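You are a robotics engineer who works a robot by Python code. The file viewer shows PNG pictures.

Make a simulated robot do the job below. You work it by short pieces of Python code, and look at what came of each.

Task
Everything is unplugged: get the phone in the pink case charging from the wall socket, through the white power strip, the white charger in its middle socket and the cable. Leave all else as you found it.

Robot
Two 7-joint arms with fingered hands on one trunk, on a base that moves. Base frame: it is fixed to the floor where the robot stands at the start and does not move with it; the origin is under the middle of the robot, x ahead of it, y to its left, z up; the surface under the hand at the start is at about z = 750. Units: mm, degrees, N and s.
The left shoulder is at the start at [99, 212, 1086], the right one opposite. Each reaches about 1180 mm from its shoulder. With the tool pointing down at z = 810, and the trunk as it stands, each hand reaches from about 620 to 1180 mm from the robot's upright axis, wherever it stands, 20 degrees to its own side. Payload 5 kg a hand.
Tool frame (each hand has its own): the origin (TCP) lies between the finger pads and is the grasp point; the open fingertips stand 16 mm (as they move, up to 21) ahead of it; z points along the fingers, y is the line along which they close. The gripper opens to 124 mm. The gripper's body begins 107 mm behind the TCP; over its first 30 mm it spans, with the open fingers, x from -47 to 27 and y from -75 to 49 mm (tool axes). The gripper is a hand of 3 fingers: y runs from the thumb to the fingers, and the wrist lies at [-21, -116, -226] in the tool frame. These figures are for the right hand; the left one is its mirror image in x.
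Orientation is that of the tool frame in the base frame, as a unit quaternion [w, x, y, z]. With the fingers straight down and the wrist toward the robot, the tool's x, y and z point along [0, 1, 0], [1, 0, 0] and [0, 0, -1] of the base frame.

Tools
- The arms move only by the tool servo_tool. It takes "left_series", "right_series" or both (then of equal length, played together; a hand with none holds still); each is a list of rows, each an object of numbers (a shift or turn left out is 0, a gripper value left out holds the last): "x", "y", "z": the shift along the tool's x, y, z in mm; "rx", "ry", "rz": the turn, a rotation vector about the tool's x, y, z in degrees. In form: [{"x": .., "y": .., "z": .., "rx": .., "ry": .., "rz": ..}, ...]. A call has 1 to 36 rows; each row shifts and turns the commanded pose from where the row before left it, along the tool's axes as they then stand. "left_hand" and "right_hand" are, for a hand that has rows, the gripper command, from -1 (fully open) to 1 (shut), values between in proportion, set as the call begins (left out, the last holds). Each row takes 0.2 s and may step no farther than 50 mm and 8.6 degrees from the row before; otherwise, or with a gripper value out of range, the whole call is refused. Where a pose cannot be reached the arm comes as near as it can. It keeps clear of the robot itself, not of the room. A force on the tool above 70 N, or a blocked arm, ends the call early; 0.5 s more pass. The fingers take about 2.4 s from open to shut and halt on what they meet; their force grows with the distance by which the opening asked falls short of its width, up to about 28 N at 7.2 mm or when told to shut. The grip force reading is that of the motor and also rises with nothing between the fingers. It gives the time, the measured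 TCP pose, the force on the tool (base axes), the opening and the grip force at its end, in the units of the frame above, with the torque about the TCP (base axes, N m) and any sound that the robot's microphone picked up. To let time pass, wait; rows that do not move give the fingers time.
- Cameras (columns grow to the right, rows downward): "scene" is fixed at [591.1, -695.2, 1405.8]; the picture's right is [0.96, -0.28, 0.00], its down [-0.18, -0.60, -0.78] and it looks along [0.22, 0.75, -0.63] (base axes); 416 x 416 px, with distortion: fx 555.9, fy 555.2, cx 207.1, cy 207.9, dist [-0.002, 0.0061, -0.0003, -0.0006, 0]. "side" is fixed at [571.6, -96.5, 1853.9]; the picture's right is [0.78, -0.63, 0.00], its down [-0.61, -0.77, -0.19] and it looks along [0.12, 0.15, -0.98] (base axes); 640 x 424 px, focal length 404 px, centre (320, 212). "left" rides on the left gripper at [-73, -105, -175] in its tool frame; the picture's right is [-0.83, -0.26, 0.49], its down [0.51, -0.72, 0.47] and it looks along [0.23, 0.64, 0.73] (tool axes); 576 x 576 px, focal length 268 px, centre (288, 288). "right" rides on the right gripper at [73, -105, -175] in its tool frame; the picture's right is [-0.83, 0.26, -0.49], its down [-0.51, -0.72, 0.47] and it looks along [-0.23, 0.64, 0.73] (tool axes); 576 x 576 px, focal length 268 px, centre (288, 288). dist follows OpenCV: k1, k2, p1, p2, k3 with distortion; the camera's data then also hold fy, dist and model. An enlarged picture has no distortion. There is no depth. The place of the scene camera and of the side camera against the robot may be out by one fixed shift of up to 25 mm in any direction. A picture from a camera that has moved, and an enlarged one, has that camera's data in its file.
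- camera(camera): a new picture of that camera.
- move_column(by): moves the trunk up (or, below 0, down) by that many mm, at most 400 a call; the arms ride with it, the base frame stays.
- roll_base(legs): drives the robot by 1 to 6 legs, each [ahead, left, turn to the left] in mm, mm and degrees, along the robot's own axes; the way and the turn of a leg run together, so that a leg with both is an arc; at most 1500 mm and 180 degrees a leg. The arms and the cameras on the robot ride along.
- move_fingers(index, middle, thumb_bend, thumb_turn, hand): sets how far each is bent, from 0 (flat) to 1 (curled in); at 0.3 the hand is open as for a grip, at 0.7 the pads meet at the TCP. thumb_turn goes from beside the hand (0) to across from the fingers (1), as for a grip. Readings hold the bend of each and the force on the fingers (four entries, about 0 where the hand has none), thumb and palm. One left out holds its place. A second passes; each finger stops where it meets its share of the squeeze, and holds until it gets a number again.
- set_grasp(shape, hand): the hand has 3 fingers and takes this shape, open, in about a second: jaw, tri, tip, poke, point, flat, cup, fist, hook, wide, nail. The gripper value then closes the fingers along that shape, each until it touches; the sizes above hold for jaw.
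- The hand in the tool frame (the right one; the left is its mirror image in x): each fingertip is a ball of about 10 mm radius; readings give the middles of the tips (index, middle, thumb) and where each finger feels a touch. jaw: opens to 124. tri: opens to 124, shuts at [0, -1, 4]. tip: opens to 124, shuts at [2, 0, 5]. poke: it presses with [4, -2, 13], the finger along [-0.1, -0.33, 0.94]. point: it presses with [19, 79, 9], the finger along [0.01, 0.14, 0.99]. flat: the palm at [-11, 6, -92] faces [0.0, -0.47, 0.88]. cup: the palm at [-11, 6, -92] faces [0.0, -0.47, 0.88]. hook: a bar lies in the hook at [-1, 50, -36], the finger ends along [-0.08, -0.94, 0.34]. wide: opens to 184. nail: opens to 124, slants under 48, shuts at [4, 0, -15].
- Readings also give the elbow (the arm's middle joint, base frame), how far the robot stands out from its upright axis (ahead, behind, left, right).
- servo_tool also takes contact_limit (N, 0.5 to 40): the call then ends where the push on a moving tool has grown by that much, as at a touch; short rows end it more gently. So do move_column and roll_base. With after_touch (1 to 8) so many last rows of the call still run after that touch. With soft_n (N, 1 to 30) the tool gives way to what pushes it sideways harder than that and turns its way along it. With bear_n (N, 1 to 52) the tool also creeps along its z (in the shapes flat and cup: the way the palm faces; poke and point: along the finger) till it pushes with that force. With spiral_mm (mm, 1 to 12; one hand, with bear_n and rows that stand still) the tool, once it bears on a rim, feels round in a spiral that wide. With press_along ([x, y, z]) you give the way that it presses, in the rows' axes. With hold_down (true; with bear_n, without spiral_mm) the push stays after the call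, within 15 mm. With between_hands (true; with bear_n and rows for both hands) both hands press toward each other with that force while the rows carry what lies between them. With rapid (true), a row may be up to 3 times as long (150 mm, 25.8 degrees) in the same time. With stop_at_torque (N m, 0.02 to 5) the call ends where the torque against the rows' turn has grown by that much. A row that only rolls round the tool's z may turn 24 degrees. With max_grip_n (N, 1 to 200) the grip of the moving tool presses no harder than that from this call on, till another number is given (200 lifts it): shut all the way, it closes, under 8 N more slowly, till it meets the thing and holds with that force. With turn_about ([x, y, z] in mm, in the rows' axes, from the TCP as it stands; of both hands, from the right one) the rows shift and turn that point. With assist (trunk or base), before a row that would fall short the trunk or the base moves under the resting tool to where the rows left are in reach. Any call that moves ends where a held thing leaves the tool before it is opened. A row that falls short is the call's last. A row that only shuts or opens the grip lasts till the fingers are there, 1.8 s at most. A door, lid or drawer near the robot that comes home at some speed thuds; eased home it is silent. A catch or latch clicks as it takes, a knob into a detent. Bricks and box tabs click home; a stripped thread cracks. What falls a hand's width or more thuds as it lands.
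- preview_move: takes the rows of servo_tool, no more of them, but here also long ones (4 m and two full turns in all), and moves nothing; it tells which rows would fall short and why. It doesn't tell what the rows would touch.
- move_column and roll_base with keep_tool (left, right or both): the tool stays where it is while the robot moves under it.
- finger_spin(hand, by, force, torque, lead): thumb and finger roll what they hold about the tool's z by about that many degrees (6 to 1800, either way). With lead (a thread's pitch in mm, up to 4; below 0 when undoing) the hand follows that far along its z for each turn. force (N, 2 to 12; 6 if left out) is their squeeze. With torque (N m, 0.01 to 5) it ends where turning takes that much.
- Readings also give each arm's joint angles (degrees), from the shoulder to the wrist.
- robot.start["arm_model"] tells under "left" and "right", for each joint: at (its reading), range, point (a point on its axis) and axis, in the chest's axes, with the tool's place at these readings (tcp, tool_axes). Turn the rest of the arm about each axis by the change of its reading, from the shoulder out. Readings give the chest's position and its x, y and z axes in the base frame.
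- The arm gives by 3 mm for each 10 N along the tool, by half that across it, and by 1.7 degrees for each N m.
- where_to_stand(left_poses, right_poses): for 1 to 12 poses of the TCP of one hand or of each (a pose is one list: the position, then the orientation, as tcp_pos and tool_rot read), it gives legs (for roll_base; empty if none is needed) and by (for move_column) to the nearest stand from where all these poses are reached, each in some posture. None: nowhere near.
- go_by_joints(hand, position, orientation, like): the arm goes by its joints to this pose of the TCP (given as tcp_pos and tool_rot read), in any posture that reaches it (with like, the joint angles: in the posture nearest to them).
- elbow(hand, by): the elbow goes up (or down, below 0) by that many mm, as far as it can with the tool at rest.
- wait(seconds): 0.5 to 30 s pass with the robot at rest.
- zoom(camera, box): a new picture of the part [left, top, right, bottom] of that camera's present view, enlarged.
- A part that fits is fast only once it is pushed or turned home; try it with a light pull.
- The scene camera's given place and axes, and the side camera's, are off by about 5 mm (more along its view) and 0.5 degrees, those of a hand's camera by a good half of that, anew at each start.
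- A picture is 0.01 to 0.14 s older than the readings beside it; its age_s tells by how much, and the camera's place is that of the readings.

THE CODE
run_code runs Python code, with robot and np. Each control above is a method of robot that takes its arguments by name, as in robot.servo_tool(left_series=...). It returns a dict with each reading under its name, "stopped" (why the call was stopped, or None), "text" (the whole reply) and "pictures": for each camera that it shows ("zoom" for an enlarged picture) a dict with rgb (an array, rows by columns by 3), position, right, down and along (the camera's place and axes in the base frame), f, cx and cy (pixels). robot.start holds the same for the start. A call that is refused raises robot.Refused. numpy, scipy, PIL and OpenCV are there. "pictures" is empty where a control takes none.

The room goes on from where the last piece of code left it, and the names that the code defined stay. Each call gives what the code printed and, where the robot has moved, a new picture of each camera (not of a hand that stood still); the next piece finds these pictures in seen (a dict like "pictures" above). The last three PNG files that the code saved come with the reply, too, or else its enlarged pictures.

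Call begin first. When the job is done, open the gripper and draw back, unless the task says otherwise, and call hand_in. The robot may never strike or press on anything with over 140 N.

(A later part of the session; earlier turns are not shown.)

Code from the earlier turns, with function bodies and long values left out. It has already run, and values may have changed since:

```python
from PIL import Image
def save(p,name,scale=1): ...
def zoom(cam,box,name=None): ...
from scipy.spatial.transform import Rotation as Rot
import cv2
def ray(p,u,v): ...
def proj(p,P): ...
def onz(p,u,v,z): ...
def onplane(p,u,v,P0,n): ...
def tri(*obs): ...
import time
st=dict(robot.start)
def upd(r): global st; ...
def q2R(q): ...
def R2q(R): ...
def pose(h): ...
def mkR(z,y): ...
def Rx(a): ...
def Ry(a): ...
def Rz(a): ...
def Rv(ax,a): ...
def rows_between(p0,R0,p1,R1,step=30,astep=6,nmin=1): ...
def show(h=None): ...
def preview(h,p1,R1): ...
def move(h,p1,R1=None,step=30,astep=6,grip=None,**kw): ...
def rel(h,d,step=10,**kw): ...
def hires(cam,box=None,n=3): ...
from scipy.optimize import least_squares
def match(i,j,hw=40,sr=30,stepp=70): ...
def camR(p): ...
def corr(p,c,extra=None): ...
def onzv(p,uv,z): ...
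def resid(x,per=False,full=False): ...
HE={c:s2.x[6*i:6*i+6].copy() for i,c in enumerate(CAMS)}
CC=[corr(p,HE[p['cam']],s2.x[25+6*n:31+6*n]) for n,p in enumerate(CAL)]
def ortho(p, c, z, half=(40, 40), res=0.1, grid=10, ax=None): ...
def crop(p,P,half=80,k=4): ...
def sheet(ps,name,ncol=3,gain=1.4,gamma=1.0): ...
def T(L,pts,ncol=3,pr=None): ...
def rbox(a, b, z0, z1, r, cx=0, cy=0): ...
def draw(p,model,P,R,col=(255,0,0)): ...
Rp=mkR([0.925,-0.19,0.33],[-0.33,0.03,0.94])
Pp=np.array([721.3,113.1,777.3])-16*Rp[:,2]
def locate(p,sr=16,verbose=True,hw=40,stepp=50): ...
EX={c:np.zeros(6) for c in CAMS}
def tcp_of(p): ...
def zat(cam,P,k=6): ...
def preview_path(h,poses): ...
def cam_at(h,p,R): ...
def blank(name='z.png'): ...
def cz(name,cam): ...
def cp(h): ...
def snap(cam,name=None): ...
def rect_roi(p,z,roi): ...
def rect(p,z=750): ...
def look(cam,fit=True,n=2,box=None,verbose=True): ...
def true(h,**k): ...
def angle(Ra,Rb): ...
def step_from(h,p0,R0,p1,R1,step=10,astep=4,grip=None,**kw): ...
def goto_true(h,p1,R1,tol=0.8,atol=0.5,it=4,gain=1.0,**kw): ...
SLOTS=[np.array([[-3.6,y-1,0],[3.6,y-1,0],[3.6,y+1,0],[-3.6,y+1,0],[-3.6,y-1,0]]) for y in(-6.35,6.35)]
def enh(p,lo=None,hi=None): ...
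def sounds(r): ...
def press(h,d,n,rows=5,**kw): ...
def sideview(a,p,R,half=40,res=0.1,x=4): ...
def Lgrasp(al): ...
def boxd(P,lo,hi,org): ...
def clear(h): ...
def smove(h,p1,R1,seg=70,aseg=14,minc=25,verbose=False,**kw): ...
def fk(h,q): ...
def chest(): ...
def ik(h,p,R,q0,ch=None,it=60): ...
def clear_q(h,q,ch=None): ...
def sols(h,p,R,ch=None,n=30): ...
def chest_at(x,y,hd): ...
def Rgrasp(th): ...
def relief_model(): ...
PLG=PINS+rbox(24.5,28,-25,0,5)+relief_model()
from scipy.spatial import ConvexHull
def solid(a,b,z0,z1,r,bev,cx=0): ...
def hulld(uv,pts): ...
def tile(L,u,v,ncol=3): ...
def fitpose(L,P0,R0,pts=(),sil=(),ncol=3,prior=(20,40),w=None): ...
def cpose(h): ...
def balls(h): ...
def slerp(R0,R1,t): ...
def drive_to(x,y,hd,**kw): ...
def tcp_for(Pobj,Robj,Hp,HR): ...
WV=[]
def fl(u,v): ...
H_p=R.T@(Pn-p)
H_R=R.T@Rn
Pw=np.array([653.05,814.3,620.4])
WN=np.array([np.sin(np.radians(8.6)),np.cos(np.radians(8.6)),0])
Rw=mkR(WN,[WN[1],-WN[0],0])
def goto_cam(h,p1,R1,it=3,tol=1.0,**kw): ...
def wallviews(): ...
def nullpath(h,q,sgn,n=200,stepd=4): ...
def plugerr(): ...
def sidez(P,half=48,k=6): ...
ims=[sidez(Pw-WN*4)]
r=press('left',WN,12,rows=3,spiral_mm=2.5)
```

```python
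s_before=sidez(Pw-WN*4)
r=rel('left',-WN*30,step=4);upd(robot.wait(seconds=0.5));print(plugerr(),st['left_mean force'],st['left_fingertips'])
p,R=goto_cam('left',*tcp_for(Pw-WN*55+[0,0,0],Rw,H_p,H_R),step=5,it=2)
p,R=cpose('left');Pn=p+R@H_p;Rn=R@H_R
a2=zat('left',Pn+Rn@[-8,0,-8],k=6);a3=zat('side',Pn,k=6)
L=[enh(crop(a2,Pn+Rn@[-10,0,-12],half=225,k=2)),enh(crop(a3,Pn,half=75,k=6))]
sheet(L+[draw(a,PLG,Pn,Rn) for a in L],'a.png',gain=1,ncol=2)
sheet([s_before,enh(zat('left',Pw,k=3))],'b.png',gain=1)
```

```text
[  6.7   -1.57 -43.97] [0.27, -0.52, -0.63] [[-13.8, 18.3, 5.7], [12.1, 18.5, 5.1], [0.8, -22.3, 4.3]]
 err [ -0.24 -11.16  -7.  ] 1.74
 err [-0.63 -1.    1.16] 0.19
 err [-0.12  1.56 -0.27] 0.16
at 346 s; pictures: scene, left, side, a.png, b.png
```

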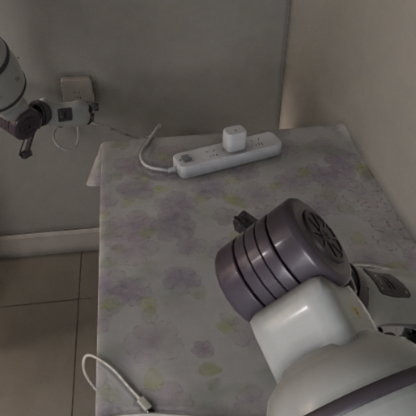

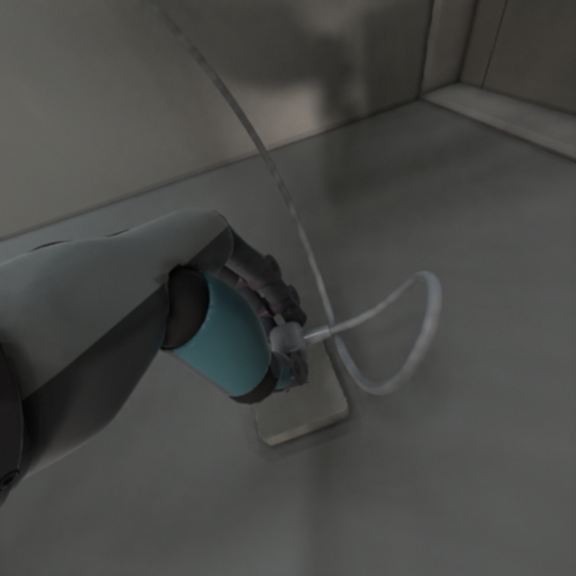

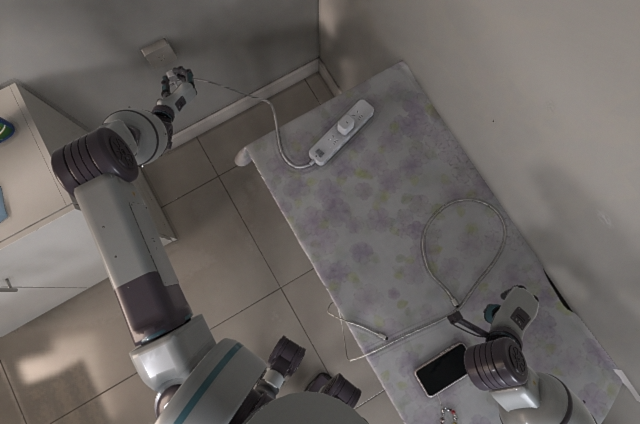

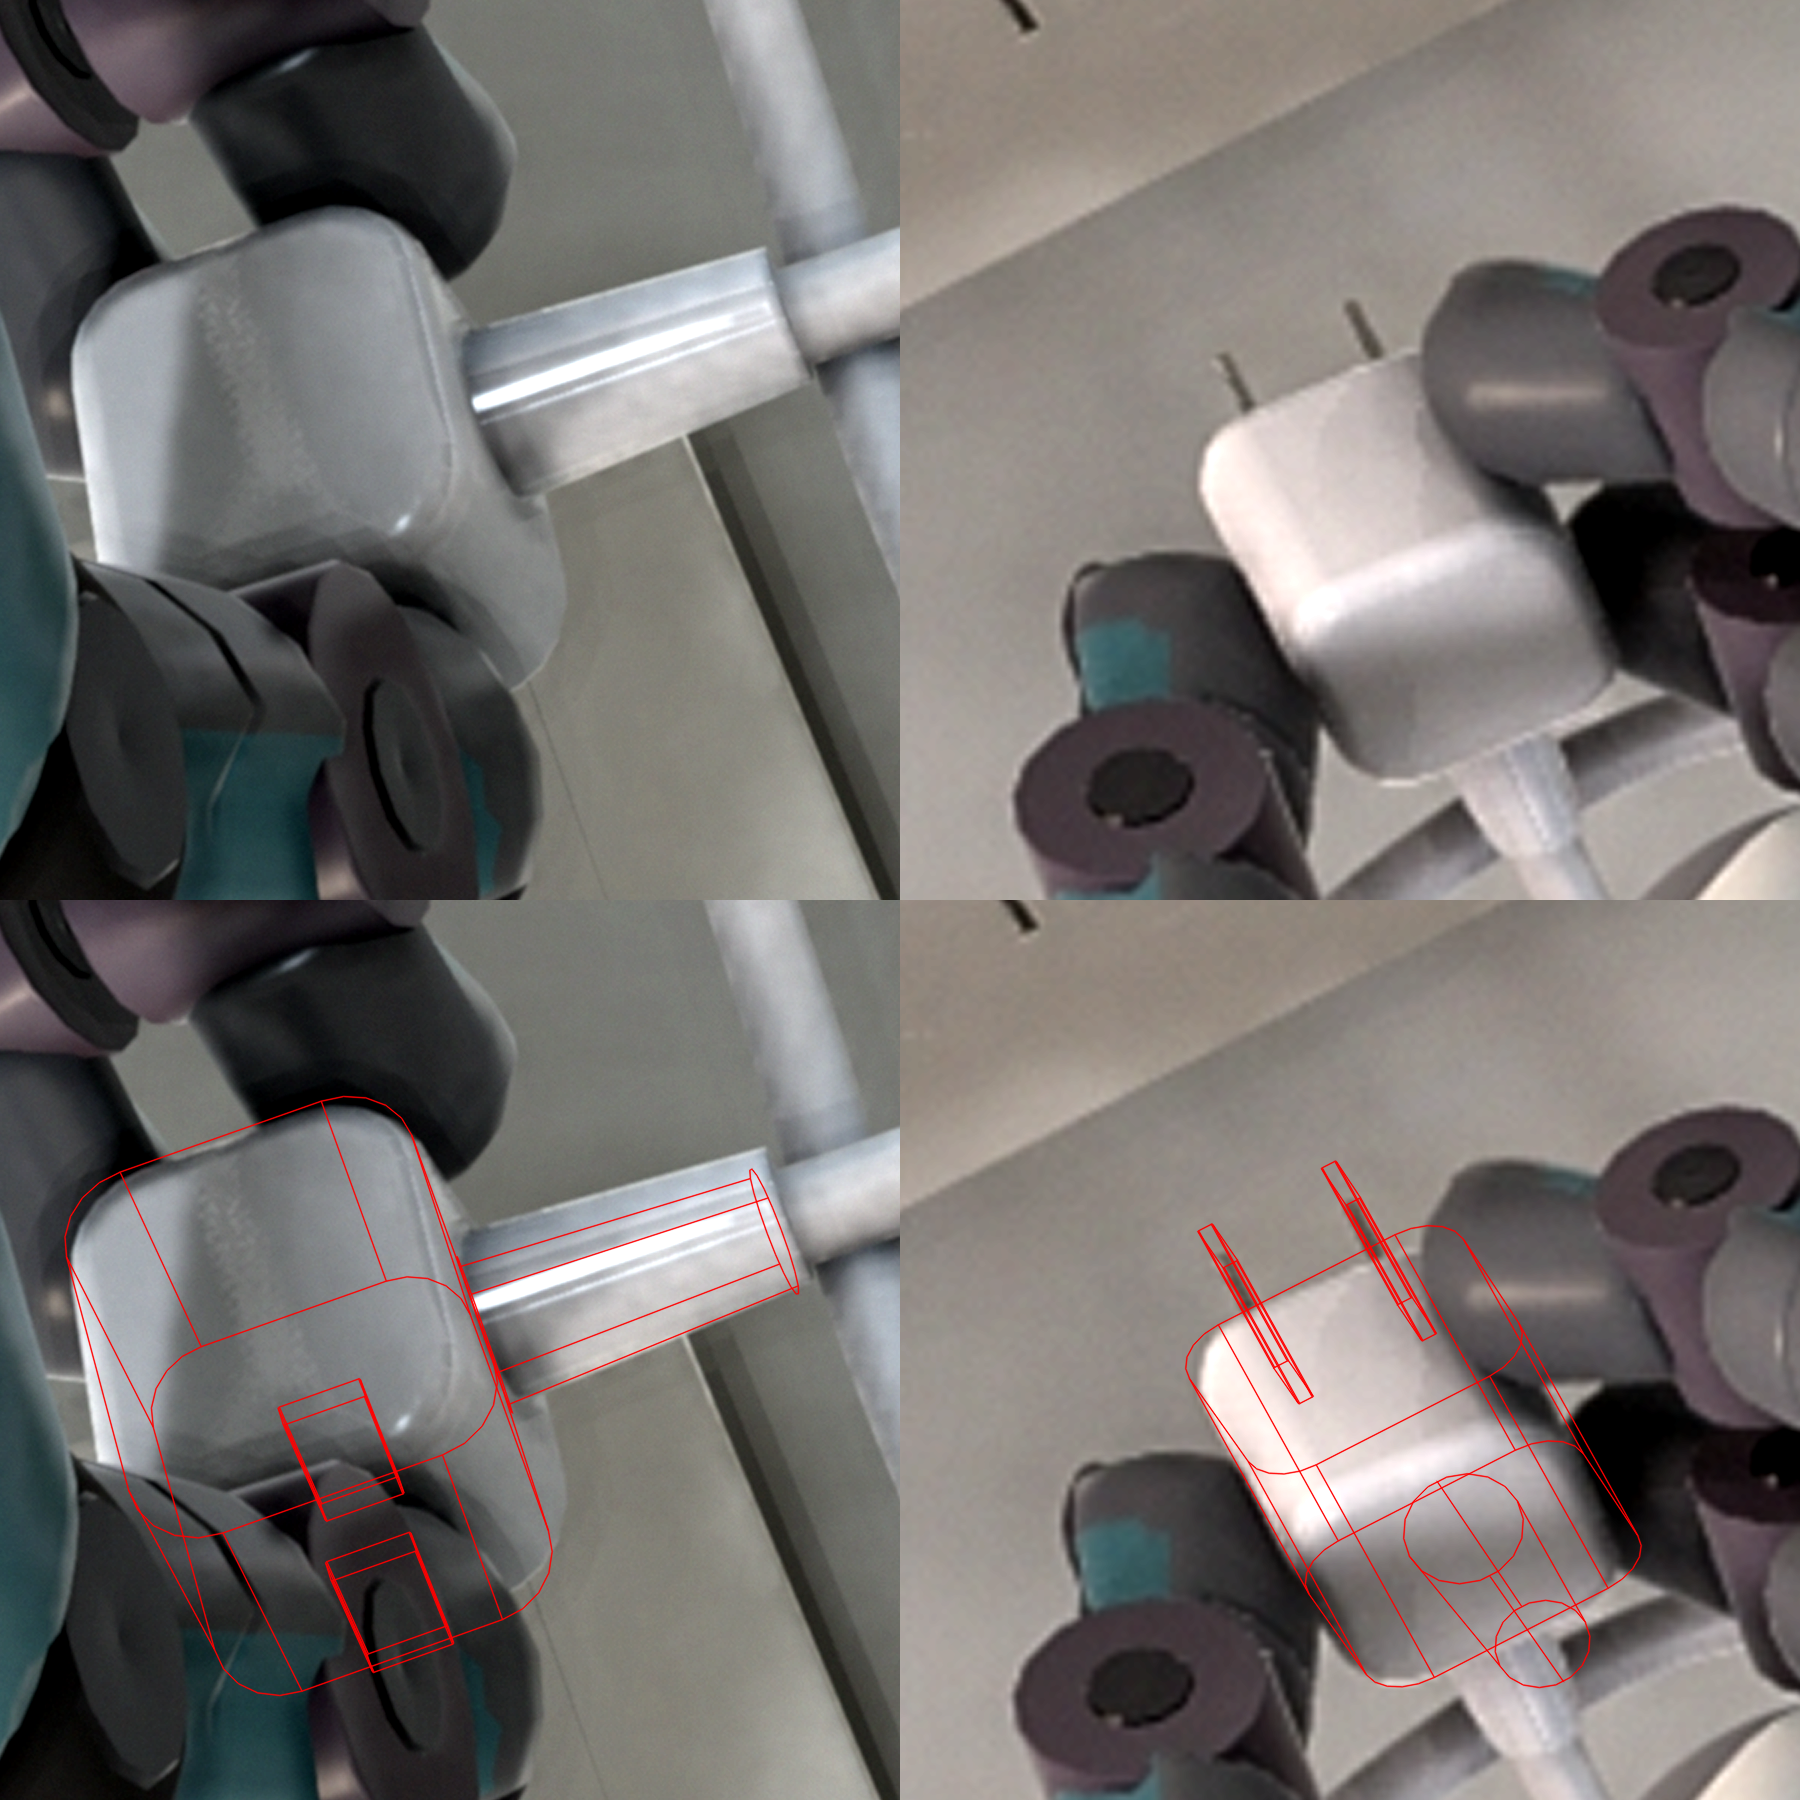

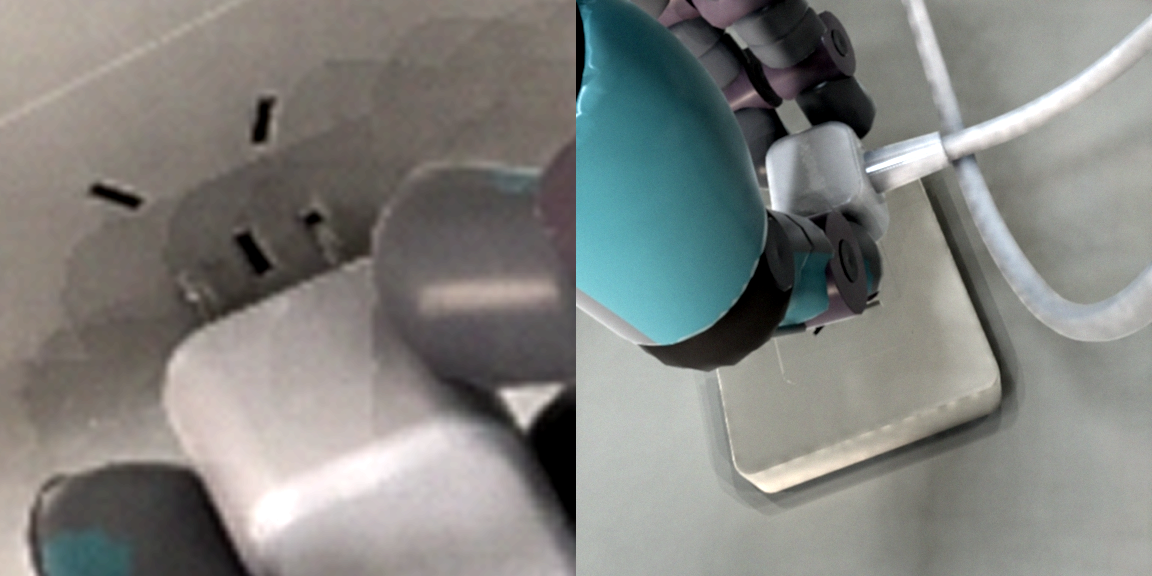

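```python
from scipy.ndimage import map_coordinates,gaussian_filter
def cone_x(x0,r0,x1,r1,zc,n=24):
    t=np.linspace(0,2*np.pi,n,endpoint=False)
    return np.vstack([np.c_[np.full(n,x),r*np.cos(t),zc+r*np.sin(t)] for x,r in((x0,r0),(x1,r1))])
def boxv(x0,x1,y0,y1,z0,z1): return np.array([[x,y,z] for x in(x0,x1) for y in(y0,y1) for z in(z0,z1)],float)
def plug_parts(d):
    a,b,l,r,bev,zc,r0,r1,xe,cx=d
    return [solid(a,b,-l,0,r,bev,cx),cone_x(-a/2+cx,r0,-xe,r1,-zc),boxv(-3.15,3.15,5.65,7.05,0,16),boxv(-3.15,3.15,-7.05,-5.65,0,16)]
def edge_pts(p,parts,P,R,win,thr=3,sp=0.8,mask=None,use=None):
    s=p['f']/((P-p['position'])@p['along'])  # px per mm
    key='_g'
    if key not in p: p[key]=np.dstack([gaussian_filter(np.asarray(p['rgb'])[...,c].astype(float),max(0.8,0.1*s)) for c in range(3)])
    G=p[key];uvs=[proj(p,V@R.T+P) for V in parts];out=[]
    for k,uv in enumerate(uvs):
        if use is not None and k not in use: continue
        h=ConvexHull(uv);poly=uv[h.vertices];seg=np.roll(poly,-1,0)-poly;ln=np.linalg.norm(seg,axis=1);cum=np.r_[0,np.cumsum(ln)]
        for t in np.arange(0,cum[-1],sp*s):
            i=min(np.searchsorted(cum,t,side='right')-1,len(ln)-1);q=poly[i]+seg[i]*(t-cum[i])/ln[i];n=np.array([seg[i,1],-seg[i,0]])/ln[i]
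            if any(hulld(u2,[q])[0]<0.6*s for j,u2 in enumerate(uvs) if j!=k): continue
            if not(5<q[0]<G.shape[1]-5 and 5<q[1]<G.shape[0]-5): continue
            if mask is not None and any(cv2.pointPolygonTest(np.array(m,np.float32),(float(q[0]),float(q[1])),False)>0 for m in mask): continue
            ts=np.arange(-win*s,win*s+.1,0.5);pp=q+ts[:,None]*n-0.5
            v=np.stack([map_coordinates(G[...,c],[pp[:,1],pp[:,0]],order=1,mode='nearest') for c in range(3)],1)
            g=np.linalg.norm(np.gradient(v,axis=0),axis=1)*2*s*0.2*np.exp(-0.5*(ts/(win*s))**2);j=g.argmax()
            if g[j]>thr and 0<j<len(ts)-1: out.append((k,*(q+ts[j]*n)))
    return np.array(out)
def edgefit(views,partsf,d0,P0,R0,wins=(1.5,1.0,0.6),free_d=None,masks=None,use=None,prior=(10,10),wts=None,verbose=True,thr=3):
    P,R,d=np.array(P0,float),R0.copy(),np.array(d0,float);fd=list(free_d or [])
    for win in wins:
        E=[edge_pts(p,partsf(d),P,R,win,thr=thr,mask=masks[i] if masks else None,use=use[i] if use else None) for i,p in enumerate(views)]
        def get(x):
            dd=d.copy();dd[fd]+=x[6:];return P+x[:3],Rot.from_rotvec(np.radians(x[3:6])).as_matrix()@R,dd
        def f(x):
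            P1,R1,d1=get(x);parts=partsf(d1);r=[]
            for i,(p,e) in enumerate(zip(views,E)):
                if len(e)==0: continue
                s=p['f']/((P-p['position'])@p['along'])
                for k in np.unique(e[:,0]).astype(int): r.append(hulld(proj(p,parts[k]@R1.T+P1),e[e[:,0]==k,1:])/s*(wts[i] if wts else 1))
            return np.concatenate(r+[(P1-P0)/prior[0],Rot.from_matrix(R1@R0.T).as_rotvec(degrees=True)/prior[1],x[6:]/10])
        s=least_squares(f,np.zeros(6+len(fd)),loss='cauchy',f_scale=win/4,diff_step=None,max_nfev=25)
        P,R,d=get(s.x)
    if verbose: print('edgefit n',[len(e) for e in E],'med',np.median(abs(s.fun)).round(3),'dP',P-P0,'dR',Rot.from_matrix(R@R0.T).as_rotvec(degrees=True))
    return P,R,d,E
def drawh(p,parts,P,R,E=None,col=(255,0,0)):
    q={k:v for k,v in p.items() if k!='_g'};im=np.ascontiguousarray(p['rgb']).copy()
    for V in parts:
        uv=proj(p,V@R.T+P);h=uv[ConvexHull(uv).vertices]-0.5
        cv2.polylines(im,[np.round(h*16).astype(np.int32)],True,col,1,cv2.LINE_AA,4)
    if E is not None:
        for _,u,v in E: cv2.circle(im,(int(u),int(v)),1,(0,255,0),-1)
    q['rgb']=im;return q
VT=[crop(CC[i],[697,112,768],half=h_,k=k_) for i,h_,k_ in((8,150,2),(10,150,2),(13,150,2),(1,100,3),(9,100,3),(14,150,2))]
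dpl=[24,27.5,24.5,5,1.3,12.6,5.6,4.5,33.5,0]
t=time.time();P_,R_,dpl,E=edgefit(VT,plug_parts,dpl,Pp,Rp,free_d=range(10),wins=(1.5,1.0,0.6,0.5));print(dpl,time.time()-t)
sheet([drawh(v,plug_parts(dpl),P_,R_,e) for v,e in zip(VT,E)],'a.png',gain=1.3)
```

```text
edgefit n [261, 257, 235, 233, 214, 224] med 0.059 dP [ 0.17 -0.44  0.16] dR [-2.53 -1.32  1.05]
[26.15 28.17 25.59  7.06  2.64 13.77  5.94  4.57 34.06  0.02] 5.7888734340667725
at 346 s; pictures: a.png
```

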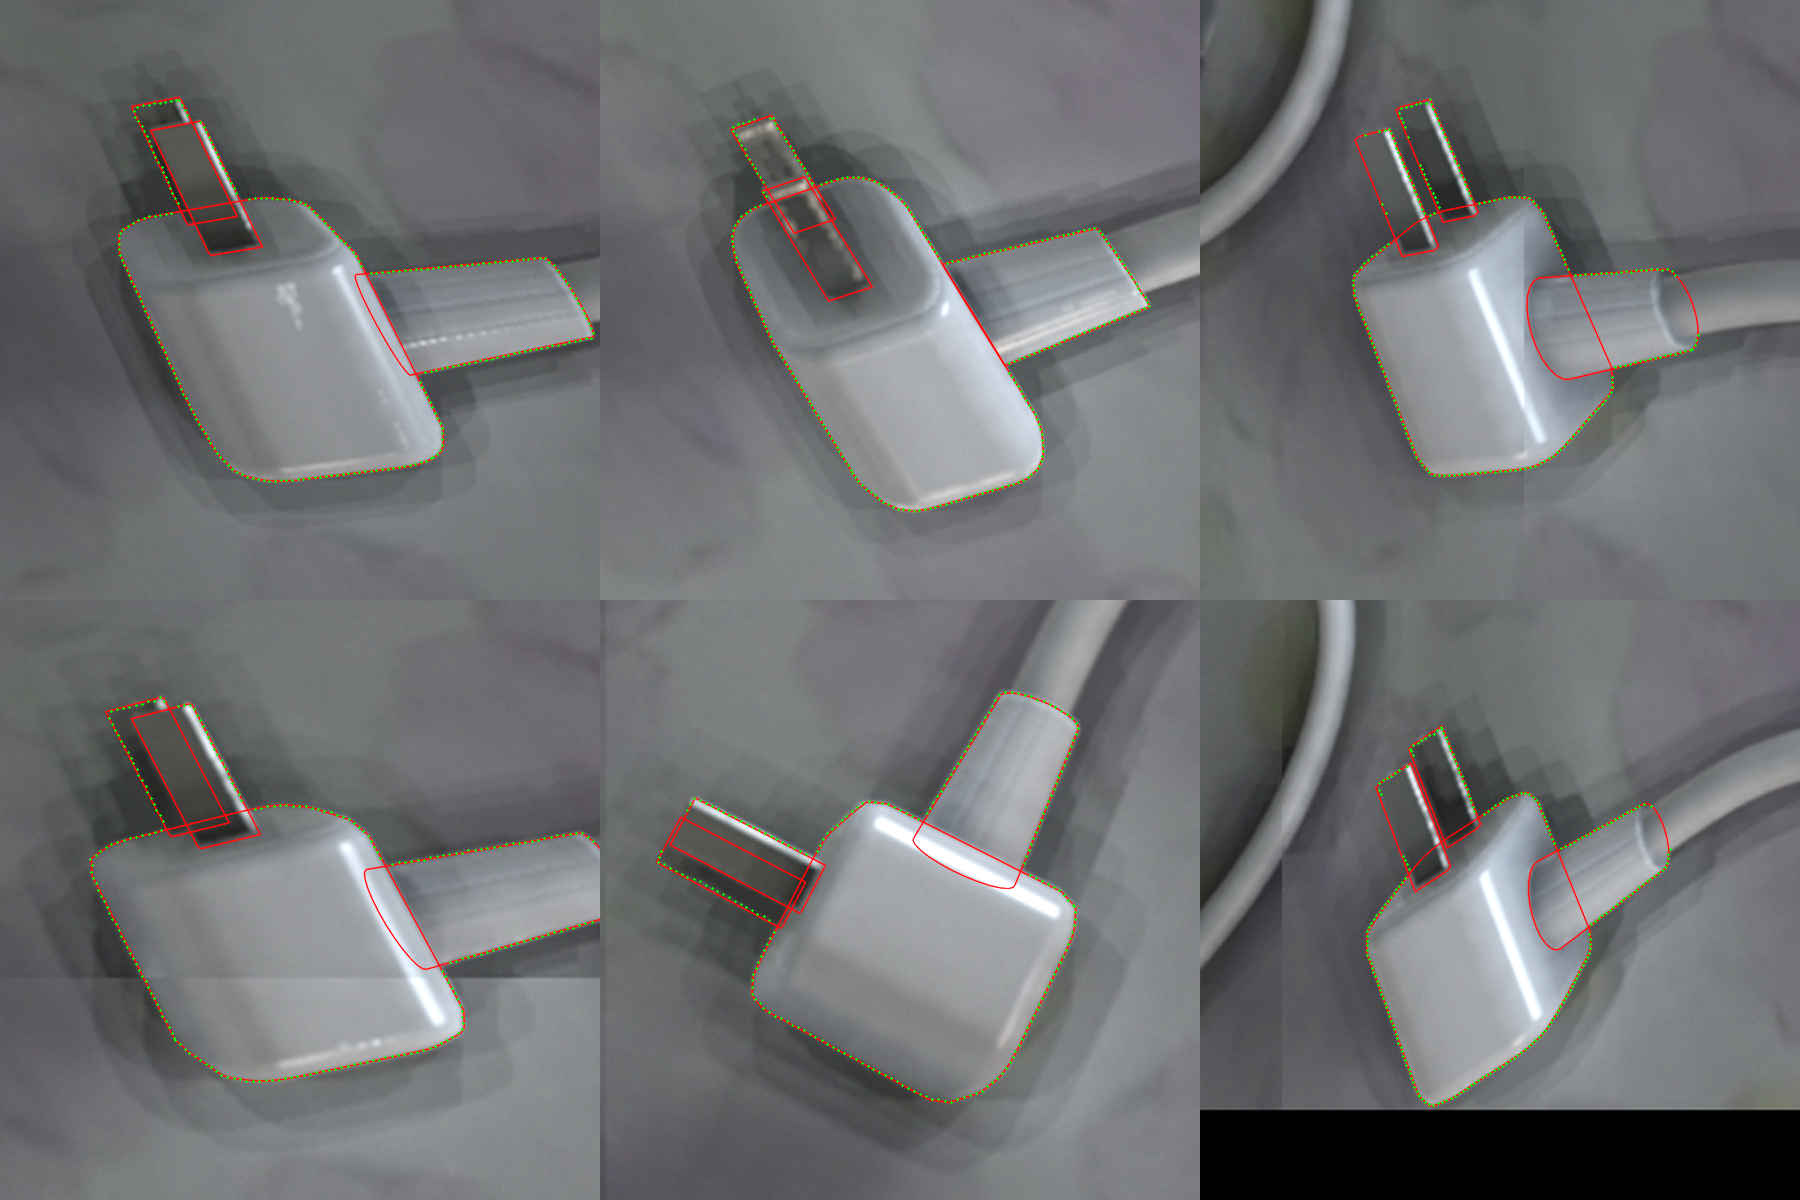

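```python
def plate_parts(d):
    a,b,l,r,bev,cx,cy=d
    return [solid(a,b,0,l,r,bev,cx)+[0,cy,0]]
def clean(p): return {k:v for k,v in p.items() if k!='_g'}
VW=[clean(enh(WV[0])),clean(enh(WV[1])),clean(enh(cz('t_wall','side'))),clean(enh(cz('s_wall','scene')))]
for v,c in zip(VW,('left','left','side','scene')): v['cam']=c
# shift each view so that its earth slot agrees with the triangulated one
Pe=np.array([652.85,813.85,622.6])
for v,uv in zip(VW,[(307,282),(882-576,284),(304,241),(196,219)]):
    o,d=ray(v,*uv);v['position']=v['position']+(np.eye(3)-np.outer(d,d))@(Pe-o)
print(T(VW[:2],[(300,259),(881,263)]),T(VW[:2],[(328,302),(897,301)]))
mk=[[[(370,0),(576,0),(576,500),(470,460)]],[[(0,0),(230,0),(230,270),(0,330)],[(220,60),(290,60),(576,330),(576,410),(420,370)]],[[(310,260),(640,220),(640,424),(310,424)]],None]
dpt=[84,84,30,4,2,9.5,0]
Pw_,Rw_,dpt,E=edgefit(VW,plate_parts,dpt,Pw,Rw,free_d=range(7),wins=(3,2,1,0.7),masks=mk,prior=(0.02,2),thr=1.5);print(dpt)
sheet([draw(drawh(v,plate_parts(dpt),Pw_,Rw_,e),SLOTS,Pw_,Rw_,(0,255,255)) for v,e in zip(VW,E)],'a.png',gain=1,ncol=2)
L=[clean(x) for x in L]
mk=[[[(0,250),(60,330),(85,555),(340,550),(460,600),(530,700),(560,900),(0,900)]],[[(500,250),(900,200),(900,500),(600,500),(520,420)],[(150,540),(320,540),(430,700),(430,900),(100,900)]]]
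Pn2,Rn2,_,E=edgefit(L,plug_parts,dpl,Pn+[0,0,-1],Rv(Rw[:,1],-6)@Rn,wins=(2,1.2,0.8,0.5),masks=mk,wts=[1,0.6])
sheet([drawh(v,plug_parts(dpl),Pn2,Rn2,e) for v,e in zip(L,E)],'b.png',gain=1,ncol=2)
print('plug vs socket',Rw.T@(Pn2-Pw),Rot.from_matrix(Rw.T@Rn2).as_rotvec(degrees=True),'in hand',R.T@(Pn2-p))
```

```text
[659.3  813.95 620.44] [646.82 815.33 620.22]
edgefit n [381, 226, 369, 428] med 0.106 dP [-0. -0. -0.] dR [ 0.02 -0.08  1.1 ]
[85.98 85.86 27.14  6.01  1.74 11.49 -0.26]
edgefit n [143, 113] med 0.1 dP [-0.2  -0.16 -0.79] dR [0.58 2.99 0.89]
plug vs socket [ -1.54   0.13 -56.72] [ 1.16 -5.91  3.11] in hand [ 2.18  0.15 19.91]
at 346 s; pictures: a.png, b.png
```

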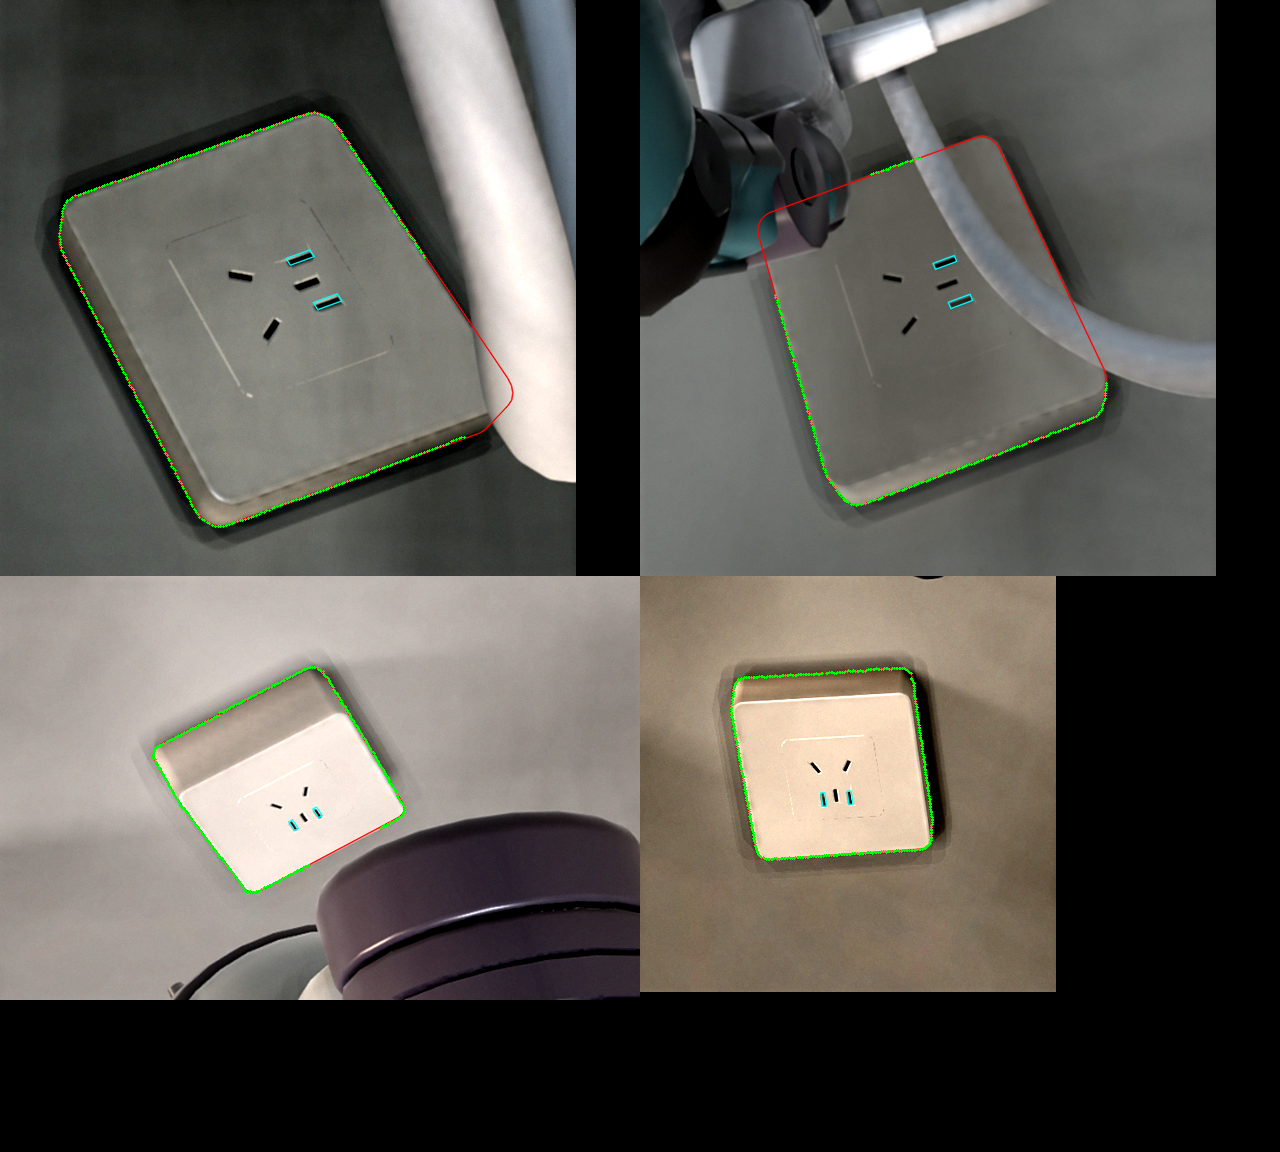

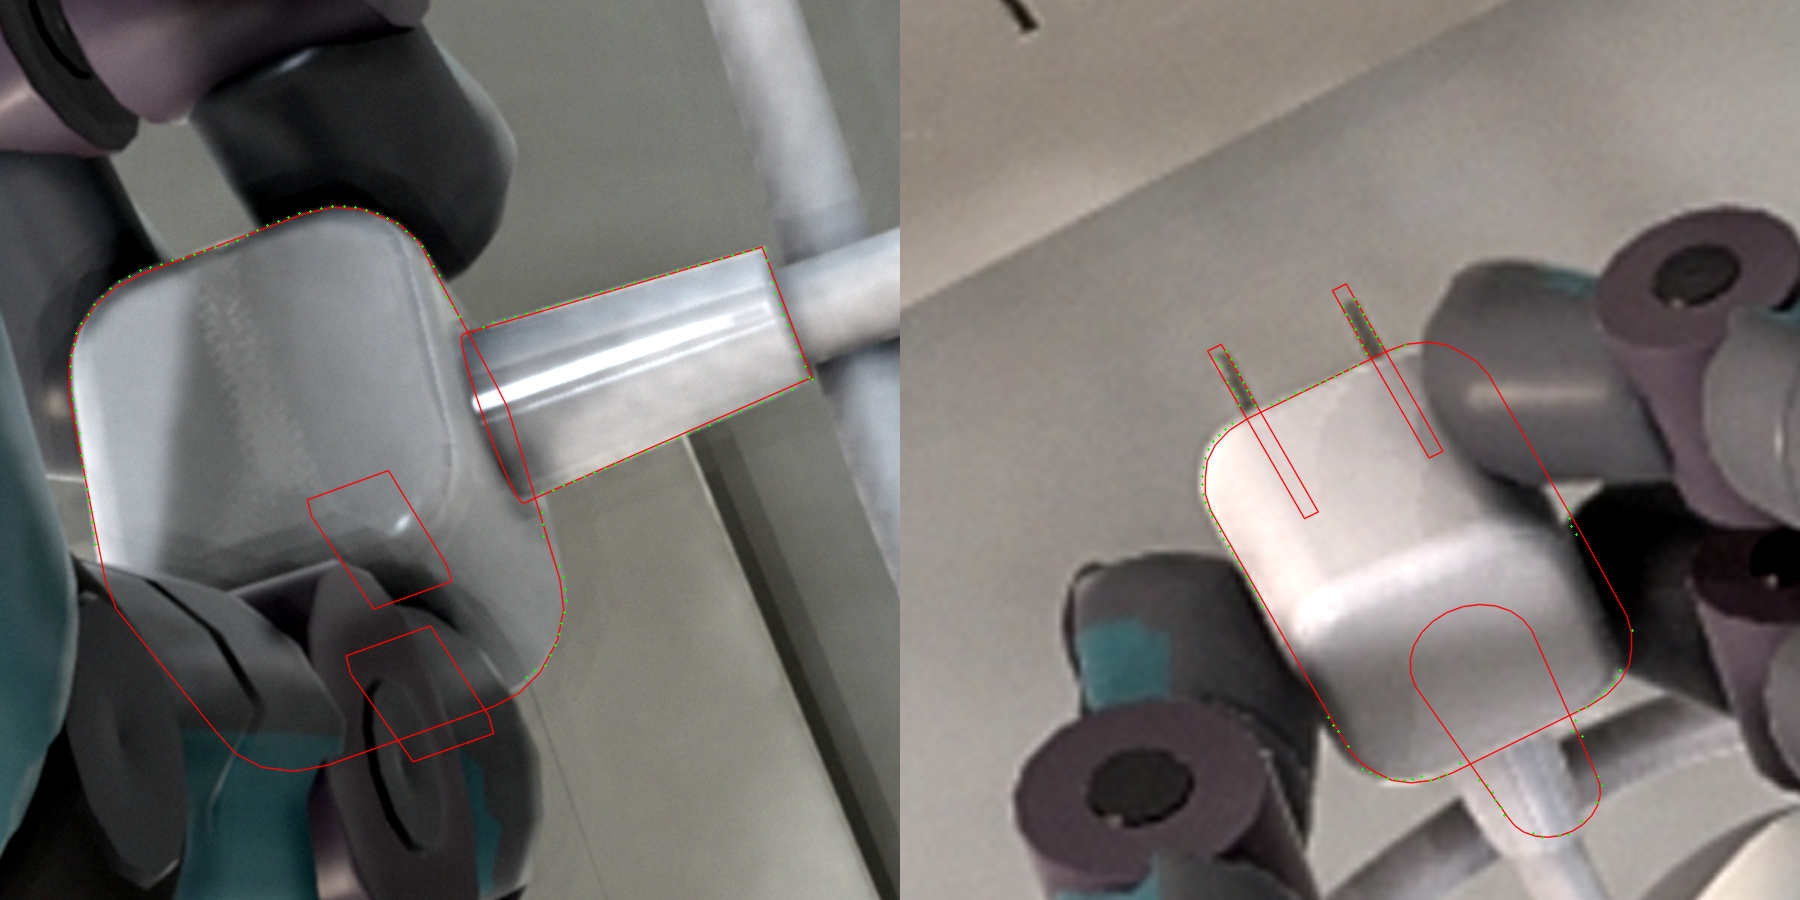

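```python
Rw=Rz(1.1)@Rw;WN=Rw[:,2].copy();Pw=np.array([653.06,814.2,620.35])
side_off=VW[2]['position']-cz('t_wall','side')['position'];print(side_off)
def fullmask(p,polys): return [[(np.array(q,float)-288)*p['f']/267.5+[p['cx'],p['cy']] for q in poly] for poly in polys]
LHAND=[[(0,200),(230,200),(312,290),(316,385),(290,398),(245,410),(0,520)],[(300,325),(345,315),(345,345),(305,355)]]
def wall_loc():
    EX['left']=np.zeros(6)
    a=clean(enh(zat('left',Pw+[0,0,5],k=3.5)))
    P1,R1,_,E=edgefit([a],plate_parts,dpt,Pw,Rw,wins=(2.5,1.5,0.8),masks=[fullmask(a,LHAND)],prior=(3,0.05),thr=1.5,verbose=False)
    EX['left']=np.r_[Pw-P1,0,0,0];return a,P1,R1,E
def left_true():
    a,P1,R1,E=wall_loc();return tcp_of(corr(snap('left'),HE['left'],EX['left']))
aw,P1,R1,E1=wall_loc();print(EX['left'],len(E1[0]))
p,R=left_true()
a2=zat('left',Pn+Rn@[-8,0,-8],k=6);a3=zat('side',Pn,k=6);a3['position']=a3['position']+side_off
L=[clean(enh(crop(a2,Pn+Rn@[-10,0,-12],half=225,k=2))),clean(enh(crop(a3,Pn,half=75,k=6)))]
for dp in(-6,-10):
    Pn2,Rn2,_,E=edgefit(L,plug_parts,dpl,Pn+EX['left'][:3]+[0,0,dp/4],Rv(Rw[:,1],dp)@Rn,wins=(2,1.2,0.8,0.5),masks=mk,wts=[1,0.7])
    print('plug vs socket',Rw.T@(Pn2-Pw),Rot.from_matrix(Rw.T@Rn2).as_rotvec(degrees=True),'tip',Rw.T@(Pn2+16*Rn2[:,2]-Pw))
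sheet([drawh(v,plug_parts(dpl),Pn2,Rn2,e) for v,e in zip(L,E)]+[drawh(aw,plate_parts(dpt),P1,R1,E1[0])],'b.png',gain=1,ncol=2)
```

```text
[ 0.47 -0.37 -0.25]
[ 0.18  1.73 -0.59  0.    0.    0.  ] 249
edgefit n [143, 145] med 0.07 dP [-0.31 -1.37 -1.35] dR [-2.19  5.76 -1.35]
plug vs socket [ -3.16  -1.   -56.09] [-2.06 -9.    5.53] tip [ -5.68  -0.55 -40.29]
edgefit n [143, 145] med 0.071 dP [-0.31 -1.38 -0.34] dR [ 1.76  5.19 -1.56]
plug vs socket [ -3.15  -1.   -56.09] [-2.08 -9.01  5.52] tip [ -5.68  -0.54 -40.3 ]
at 346 s; pictures: b.png
```

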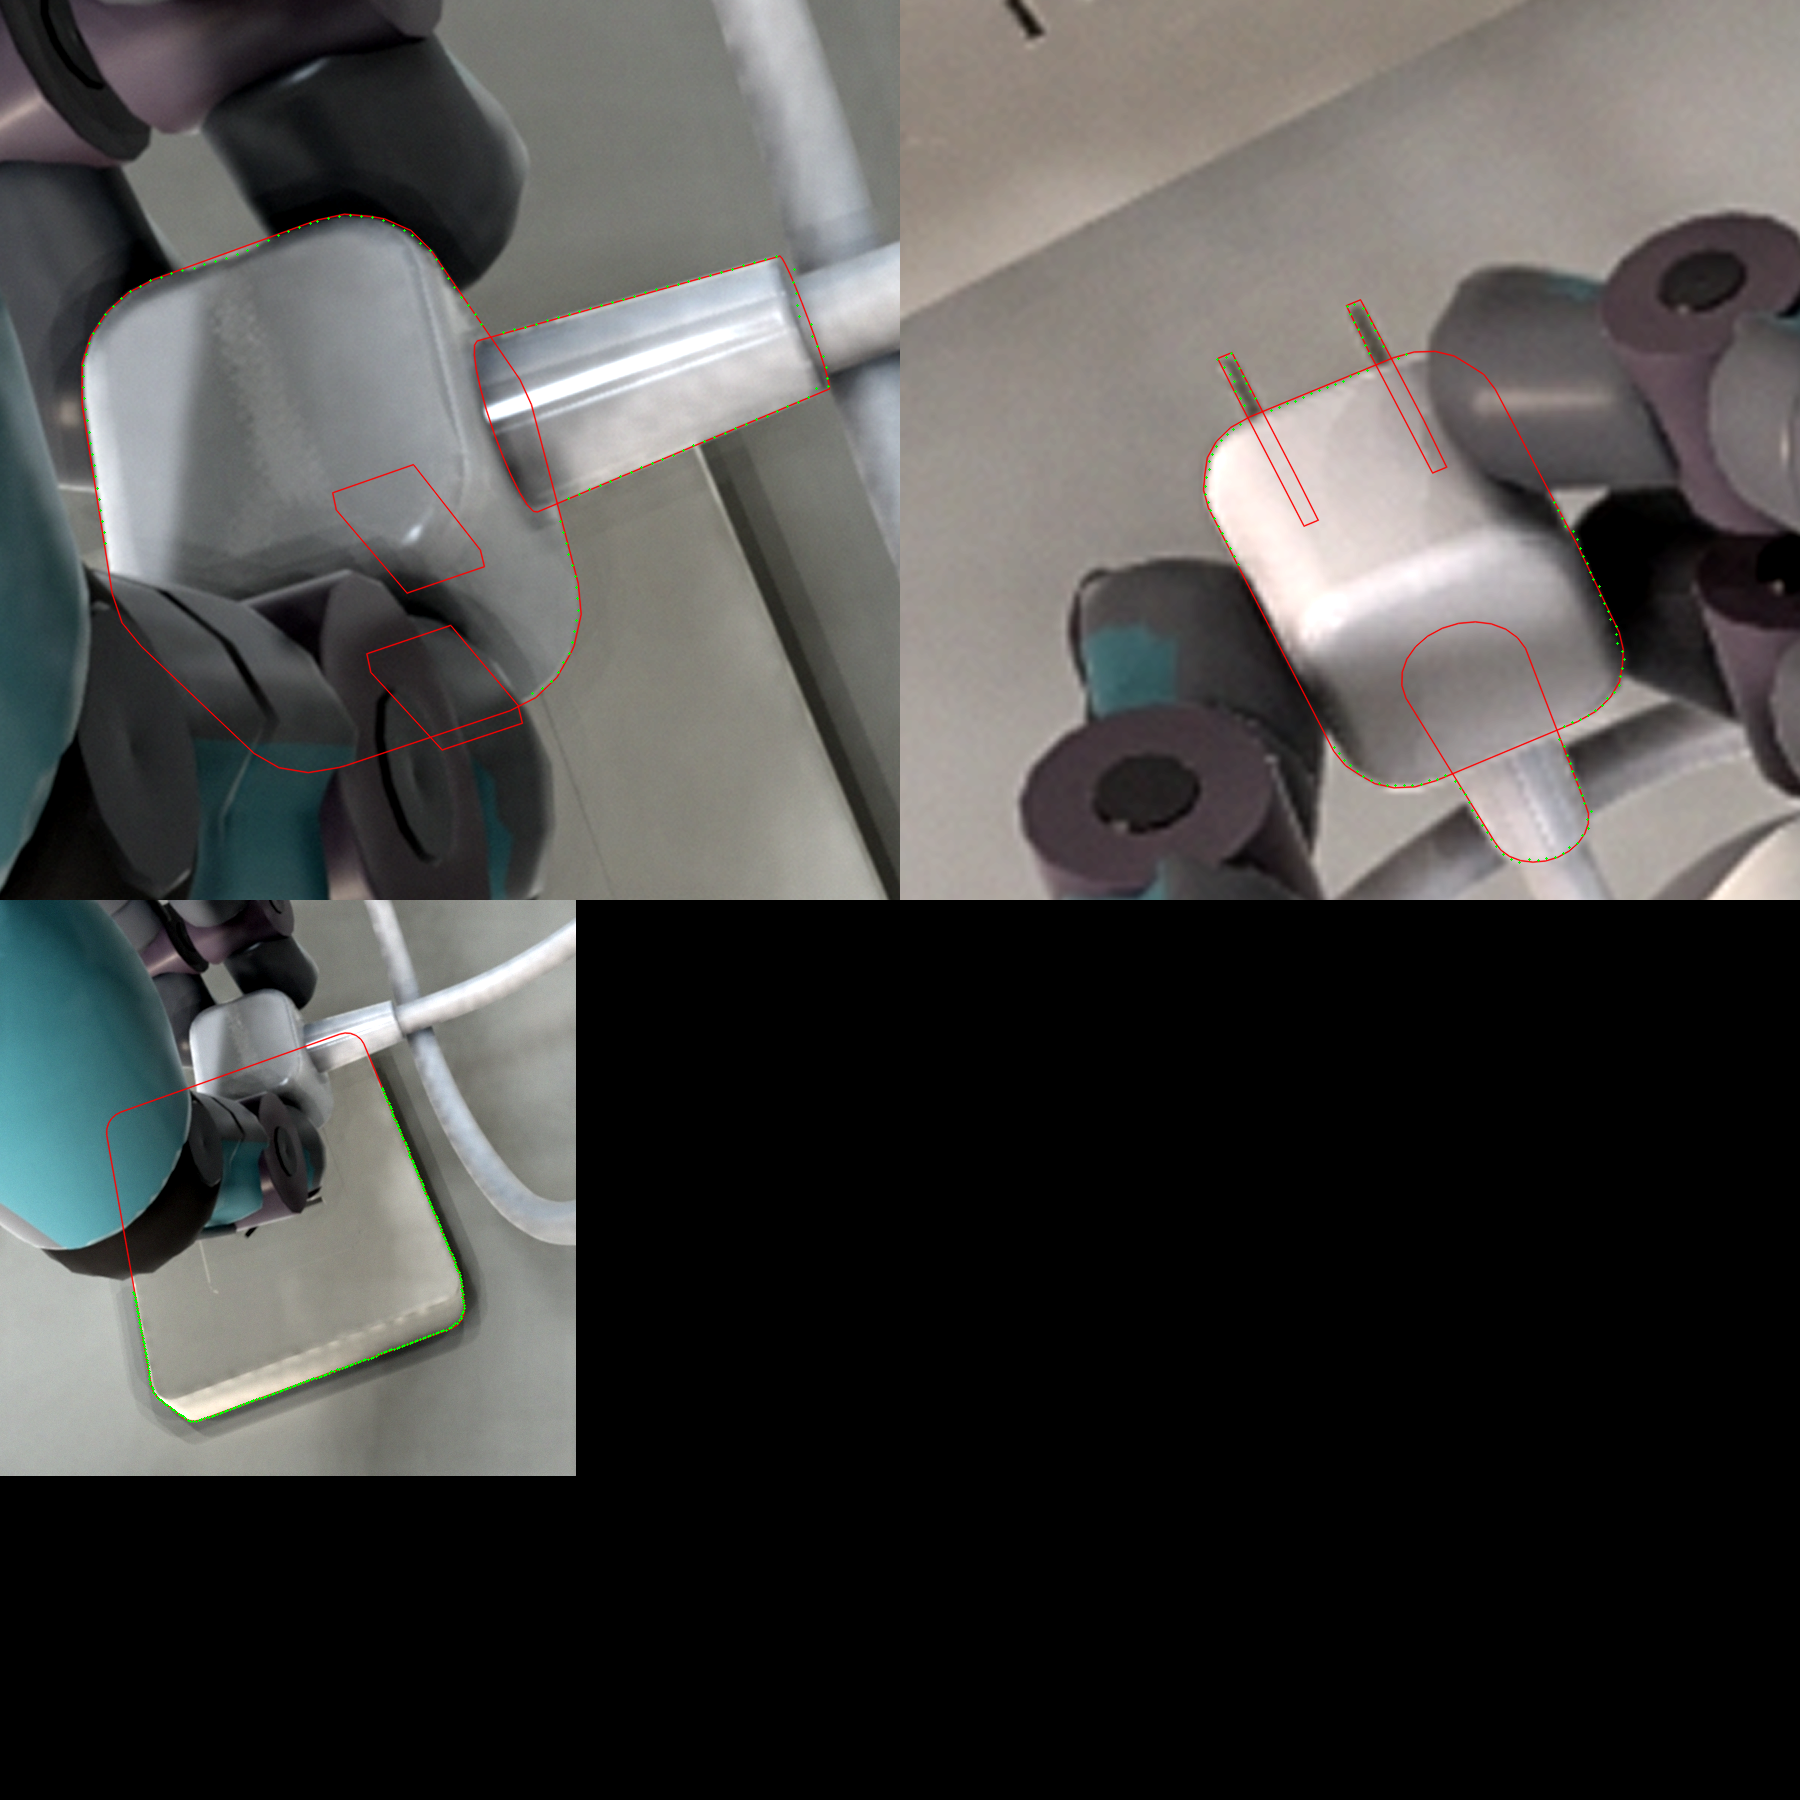

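```python
H_p=R.T@(Pn2-p);H_R=R.T@Rn2
def to_full(p,poly): return (np.array(poly,float)-[p['cx'],p['cy']])*267.5/p['f']+288
THUMB=[to_full(L[0],[(0,250),(70,340),(95,560),(350,560),(470,610),(545,710),(570,900),(0,900)])]
c_=proj(L[1],Pn2);SM=[np.array(q,float)-c_ for q in [[(510,250),(900,200),(900,500),(620,510),(525,420)],[(150,545),(325,545),(435,710),(430,900),(100,900)]]]
def plug_meas(update=True,wins=(1.2,0.8,0.5),usepins=True):
    global H_p,H_R
    p,R=left_true();Pn=p+R@H_p;Rn=R@H_R
    a2=zat('left',Pn+Rn@[-8,0,-8],k=6);a3=zat('side',Pn,k=6);a3['position']=a3['position']+side_off
    L=[clean(enh(crop(a2,Pn+Rn@[-10,0,-12],half=225,k=2))),clean(enh(crop(a3,Pn,half=75,k=6)))]
    mk=[fullmask(L[0],THUMB),[q+proj(L[1],Pn) for q in SM]]
    P2,R2,_,E=edgefit(L,plug_parts,dpl,Pn,Rn,wins=wins,masks=mk,wts=[1,0.7],use=None if usepins else [[0,1],[0,1]],prior=(3,3))
    print('rot',Rot.from_matrix(Rw.T@R2).as_rotvec(degrees=True),'tip',Rw.T@(P2+16*R2[:,2]-Pw))
    if update: H_p=R.T@(P2-p);H_R=R.T@R2
    sheet([drawh(v,plug_parts(dpl),P2,R2,e) for v,e in zip(L,E)],'b.png',gain=1,ncol=2)
    return p,R,P2,R2
def plug_goto(depth,it=3,tol=0.5,**kw):
    for i in range(it+1):
        p,R=left_true();p1,R1=tcp_for(Pw+WN*(depth-16),Rw,H_p,H_R)
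        e=Rw.T@(p+R@H_p+16*(R@H_R)[:,2]-Pw);print(' tip',e,round(angle(R,R1),2))
        if (np.linalg.norm(e[:2])<tol and abs(e[2]-depth)<1.5 and angle(R,R1)<0.7) or i==it: break
        g=1 if np.linalg.norm(p1-p)>3 else 0.75
        if step_from('left',p,R,p+g*(p1-p),R1,step=3,astep=2,**kw)['stopped']: break
        upd(robot.wait(seconds=0.5))
plug_goto(-35,it=2,tol=1)
plug_meas()
plug_goto(-16,it=2,tol=1)
p,R,P2,R2=plug_meas();show('left');print(st['left_fingertips'])
```

```text
tip [ -5.66  -0.52 -40.3 ] 10.77
 tip [ -0.29  -0.54 -36.67] 0.32
 tip [ -0.22  -0.33 -34.74] 0.31
edgefit n [142, 142] med 0.068 dP [0.23 0.71 0.63] dR [-0.05  0.26  0.55]
rot [ 0.54  0.03 -0.03] tip [  0.39  -0.35 -33.99]
 tip [  0.38  -0.36 -33.99] 0.54
 tip [  0.48   0.63 -17.02] 0.07
edgefit n [139, 141] med 0.062 dP [-0.12 -0.31 -0.1 ] dR [-0.07  0.06 -0.46]
rot [-0.42 -0.13  0.03] tip [  0.36   0.68 -17.33]
left p [645.4 762.3 624.8] z [ 0.16  0.97 -0.18] y [ 0.99 -0.14  0.09] F [0.8, 0.2, -0.8] M [0.01, -0.01, -0.01] w 16.3 g 19.7 
   j [-45.0, 120.9, -1.7, 67.4, 143.2, 60.7, -68.2] el [407.3, 350.1, 1052.6] ff [14.7, 8.4, 0.0, 0.1, 22.0, 0.1]
[[-12.9, 17.5, 6.3], [12.4, 18.1, 5.7], [1.6, -21.8, 4.1]]
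at 352 s; pictures: scene, left, side, b.png
```

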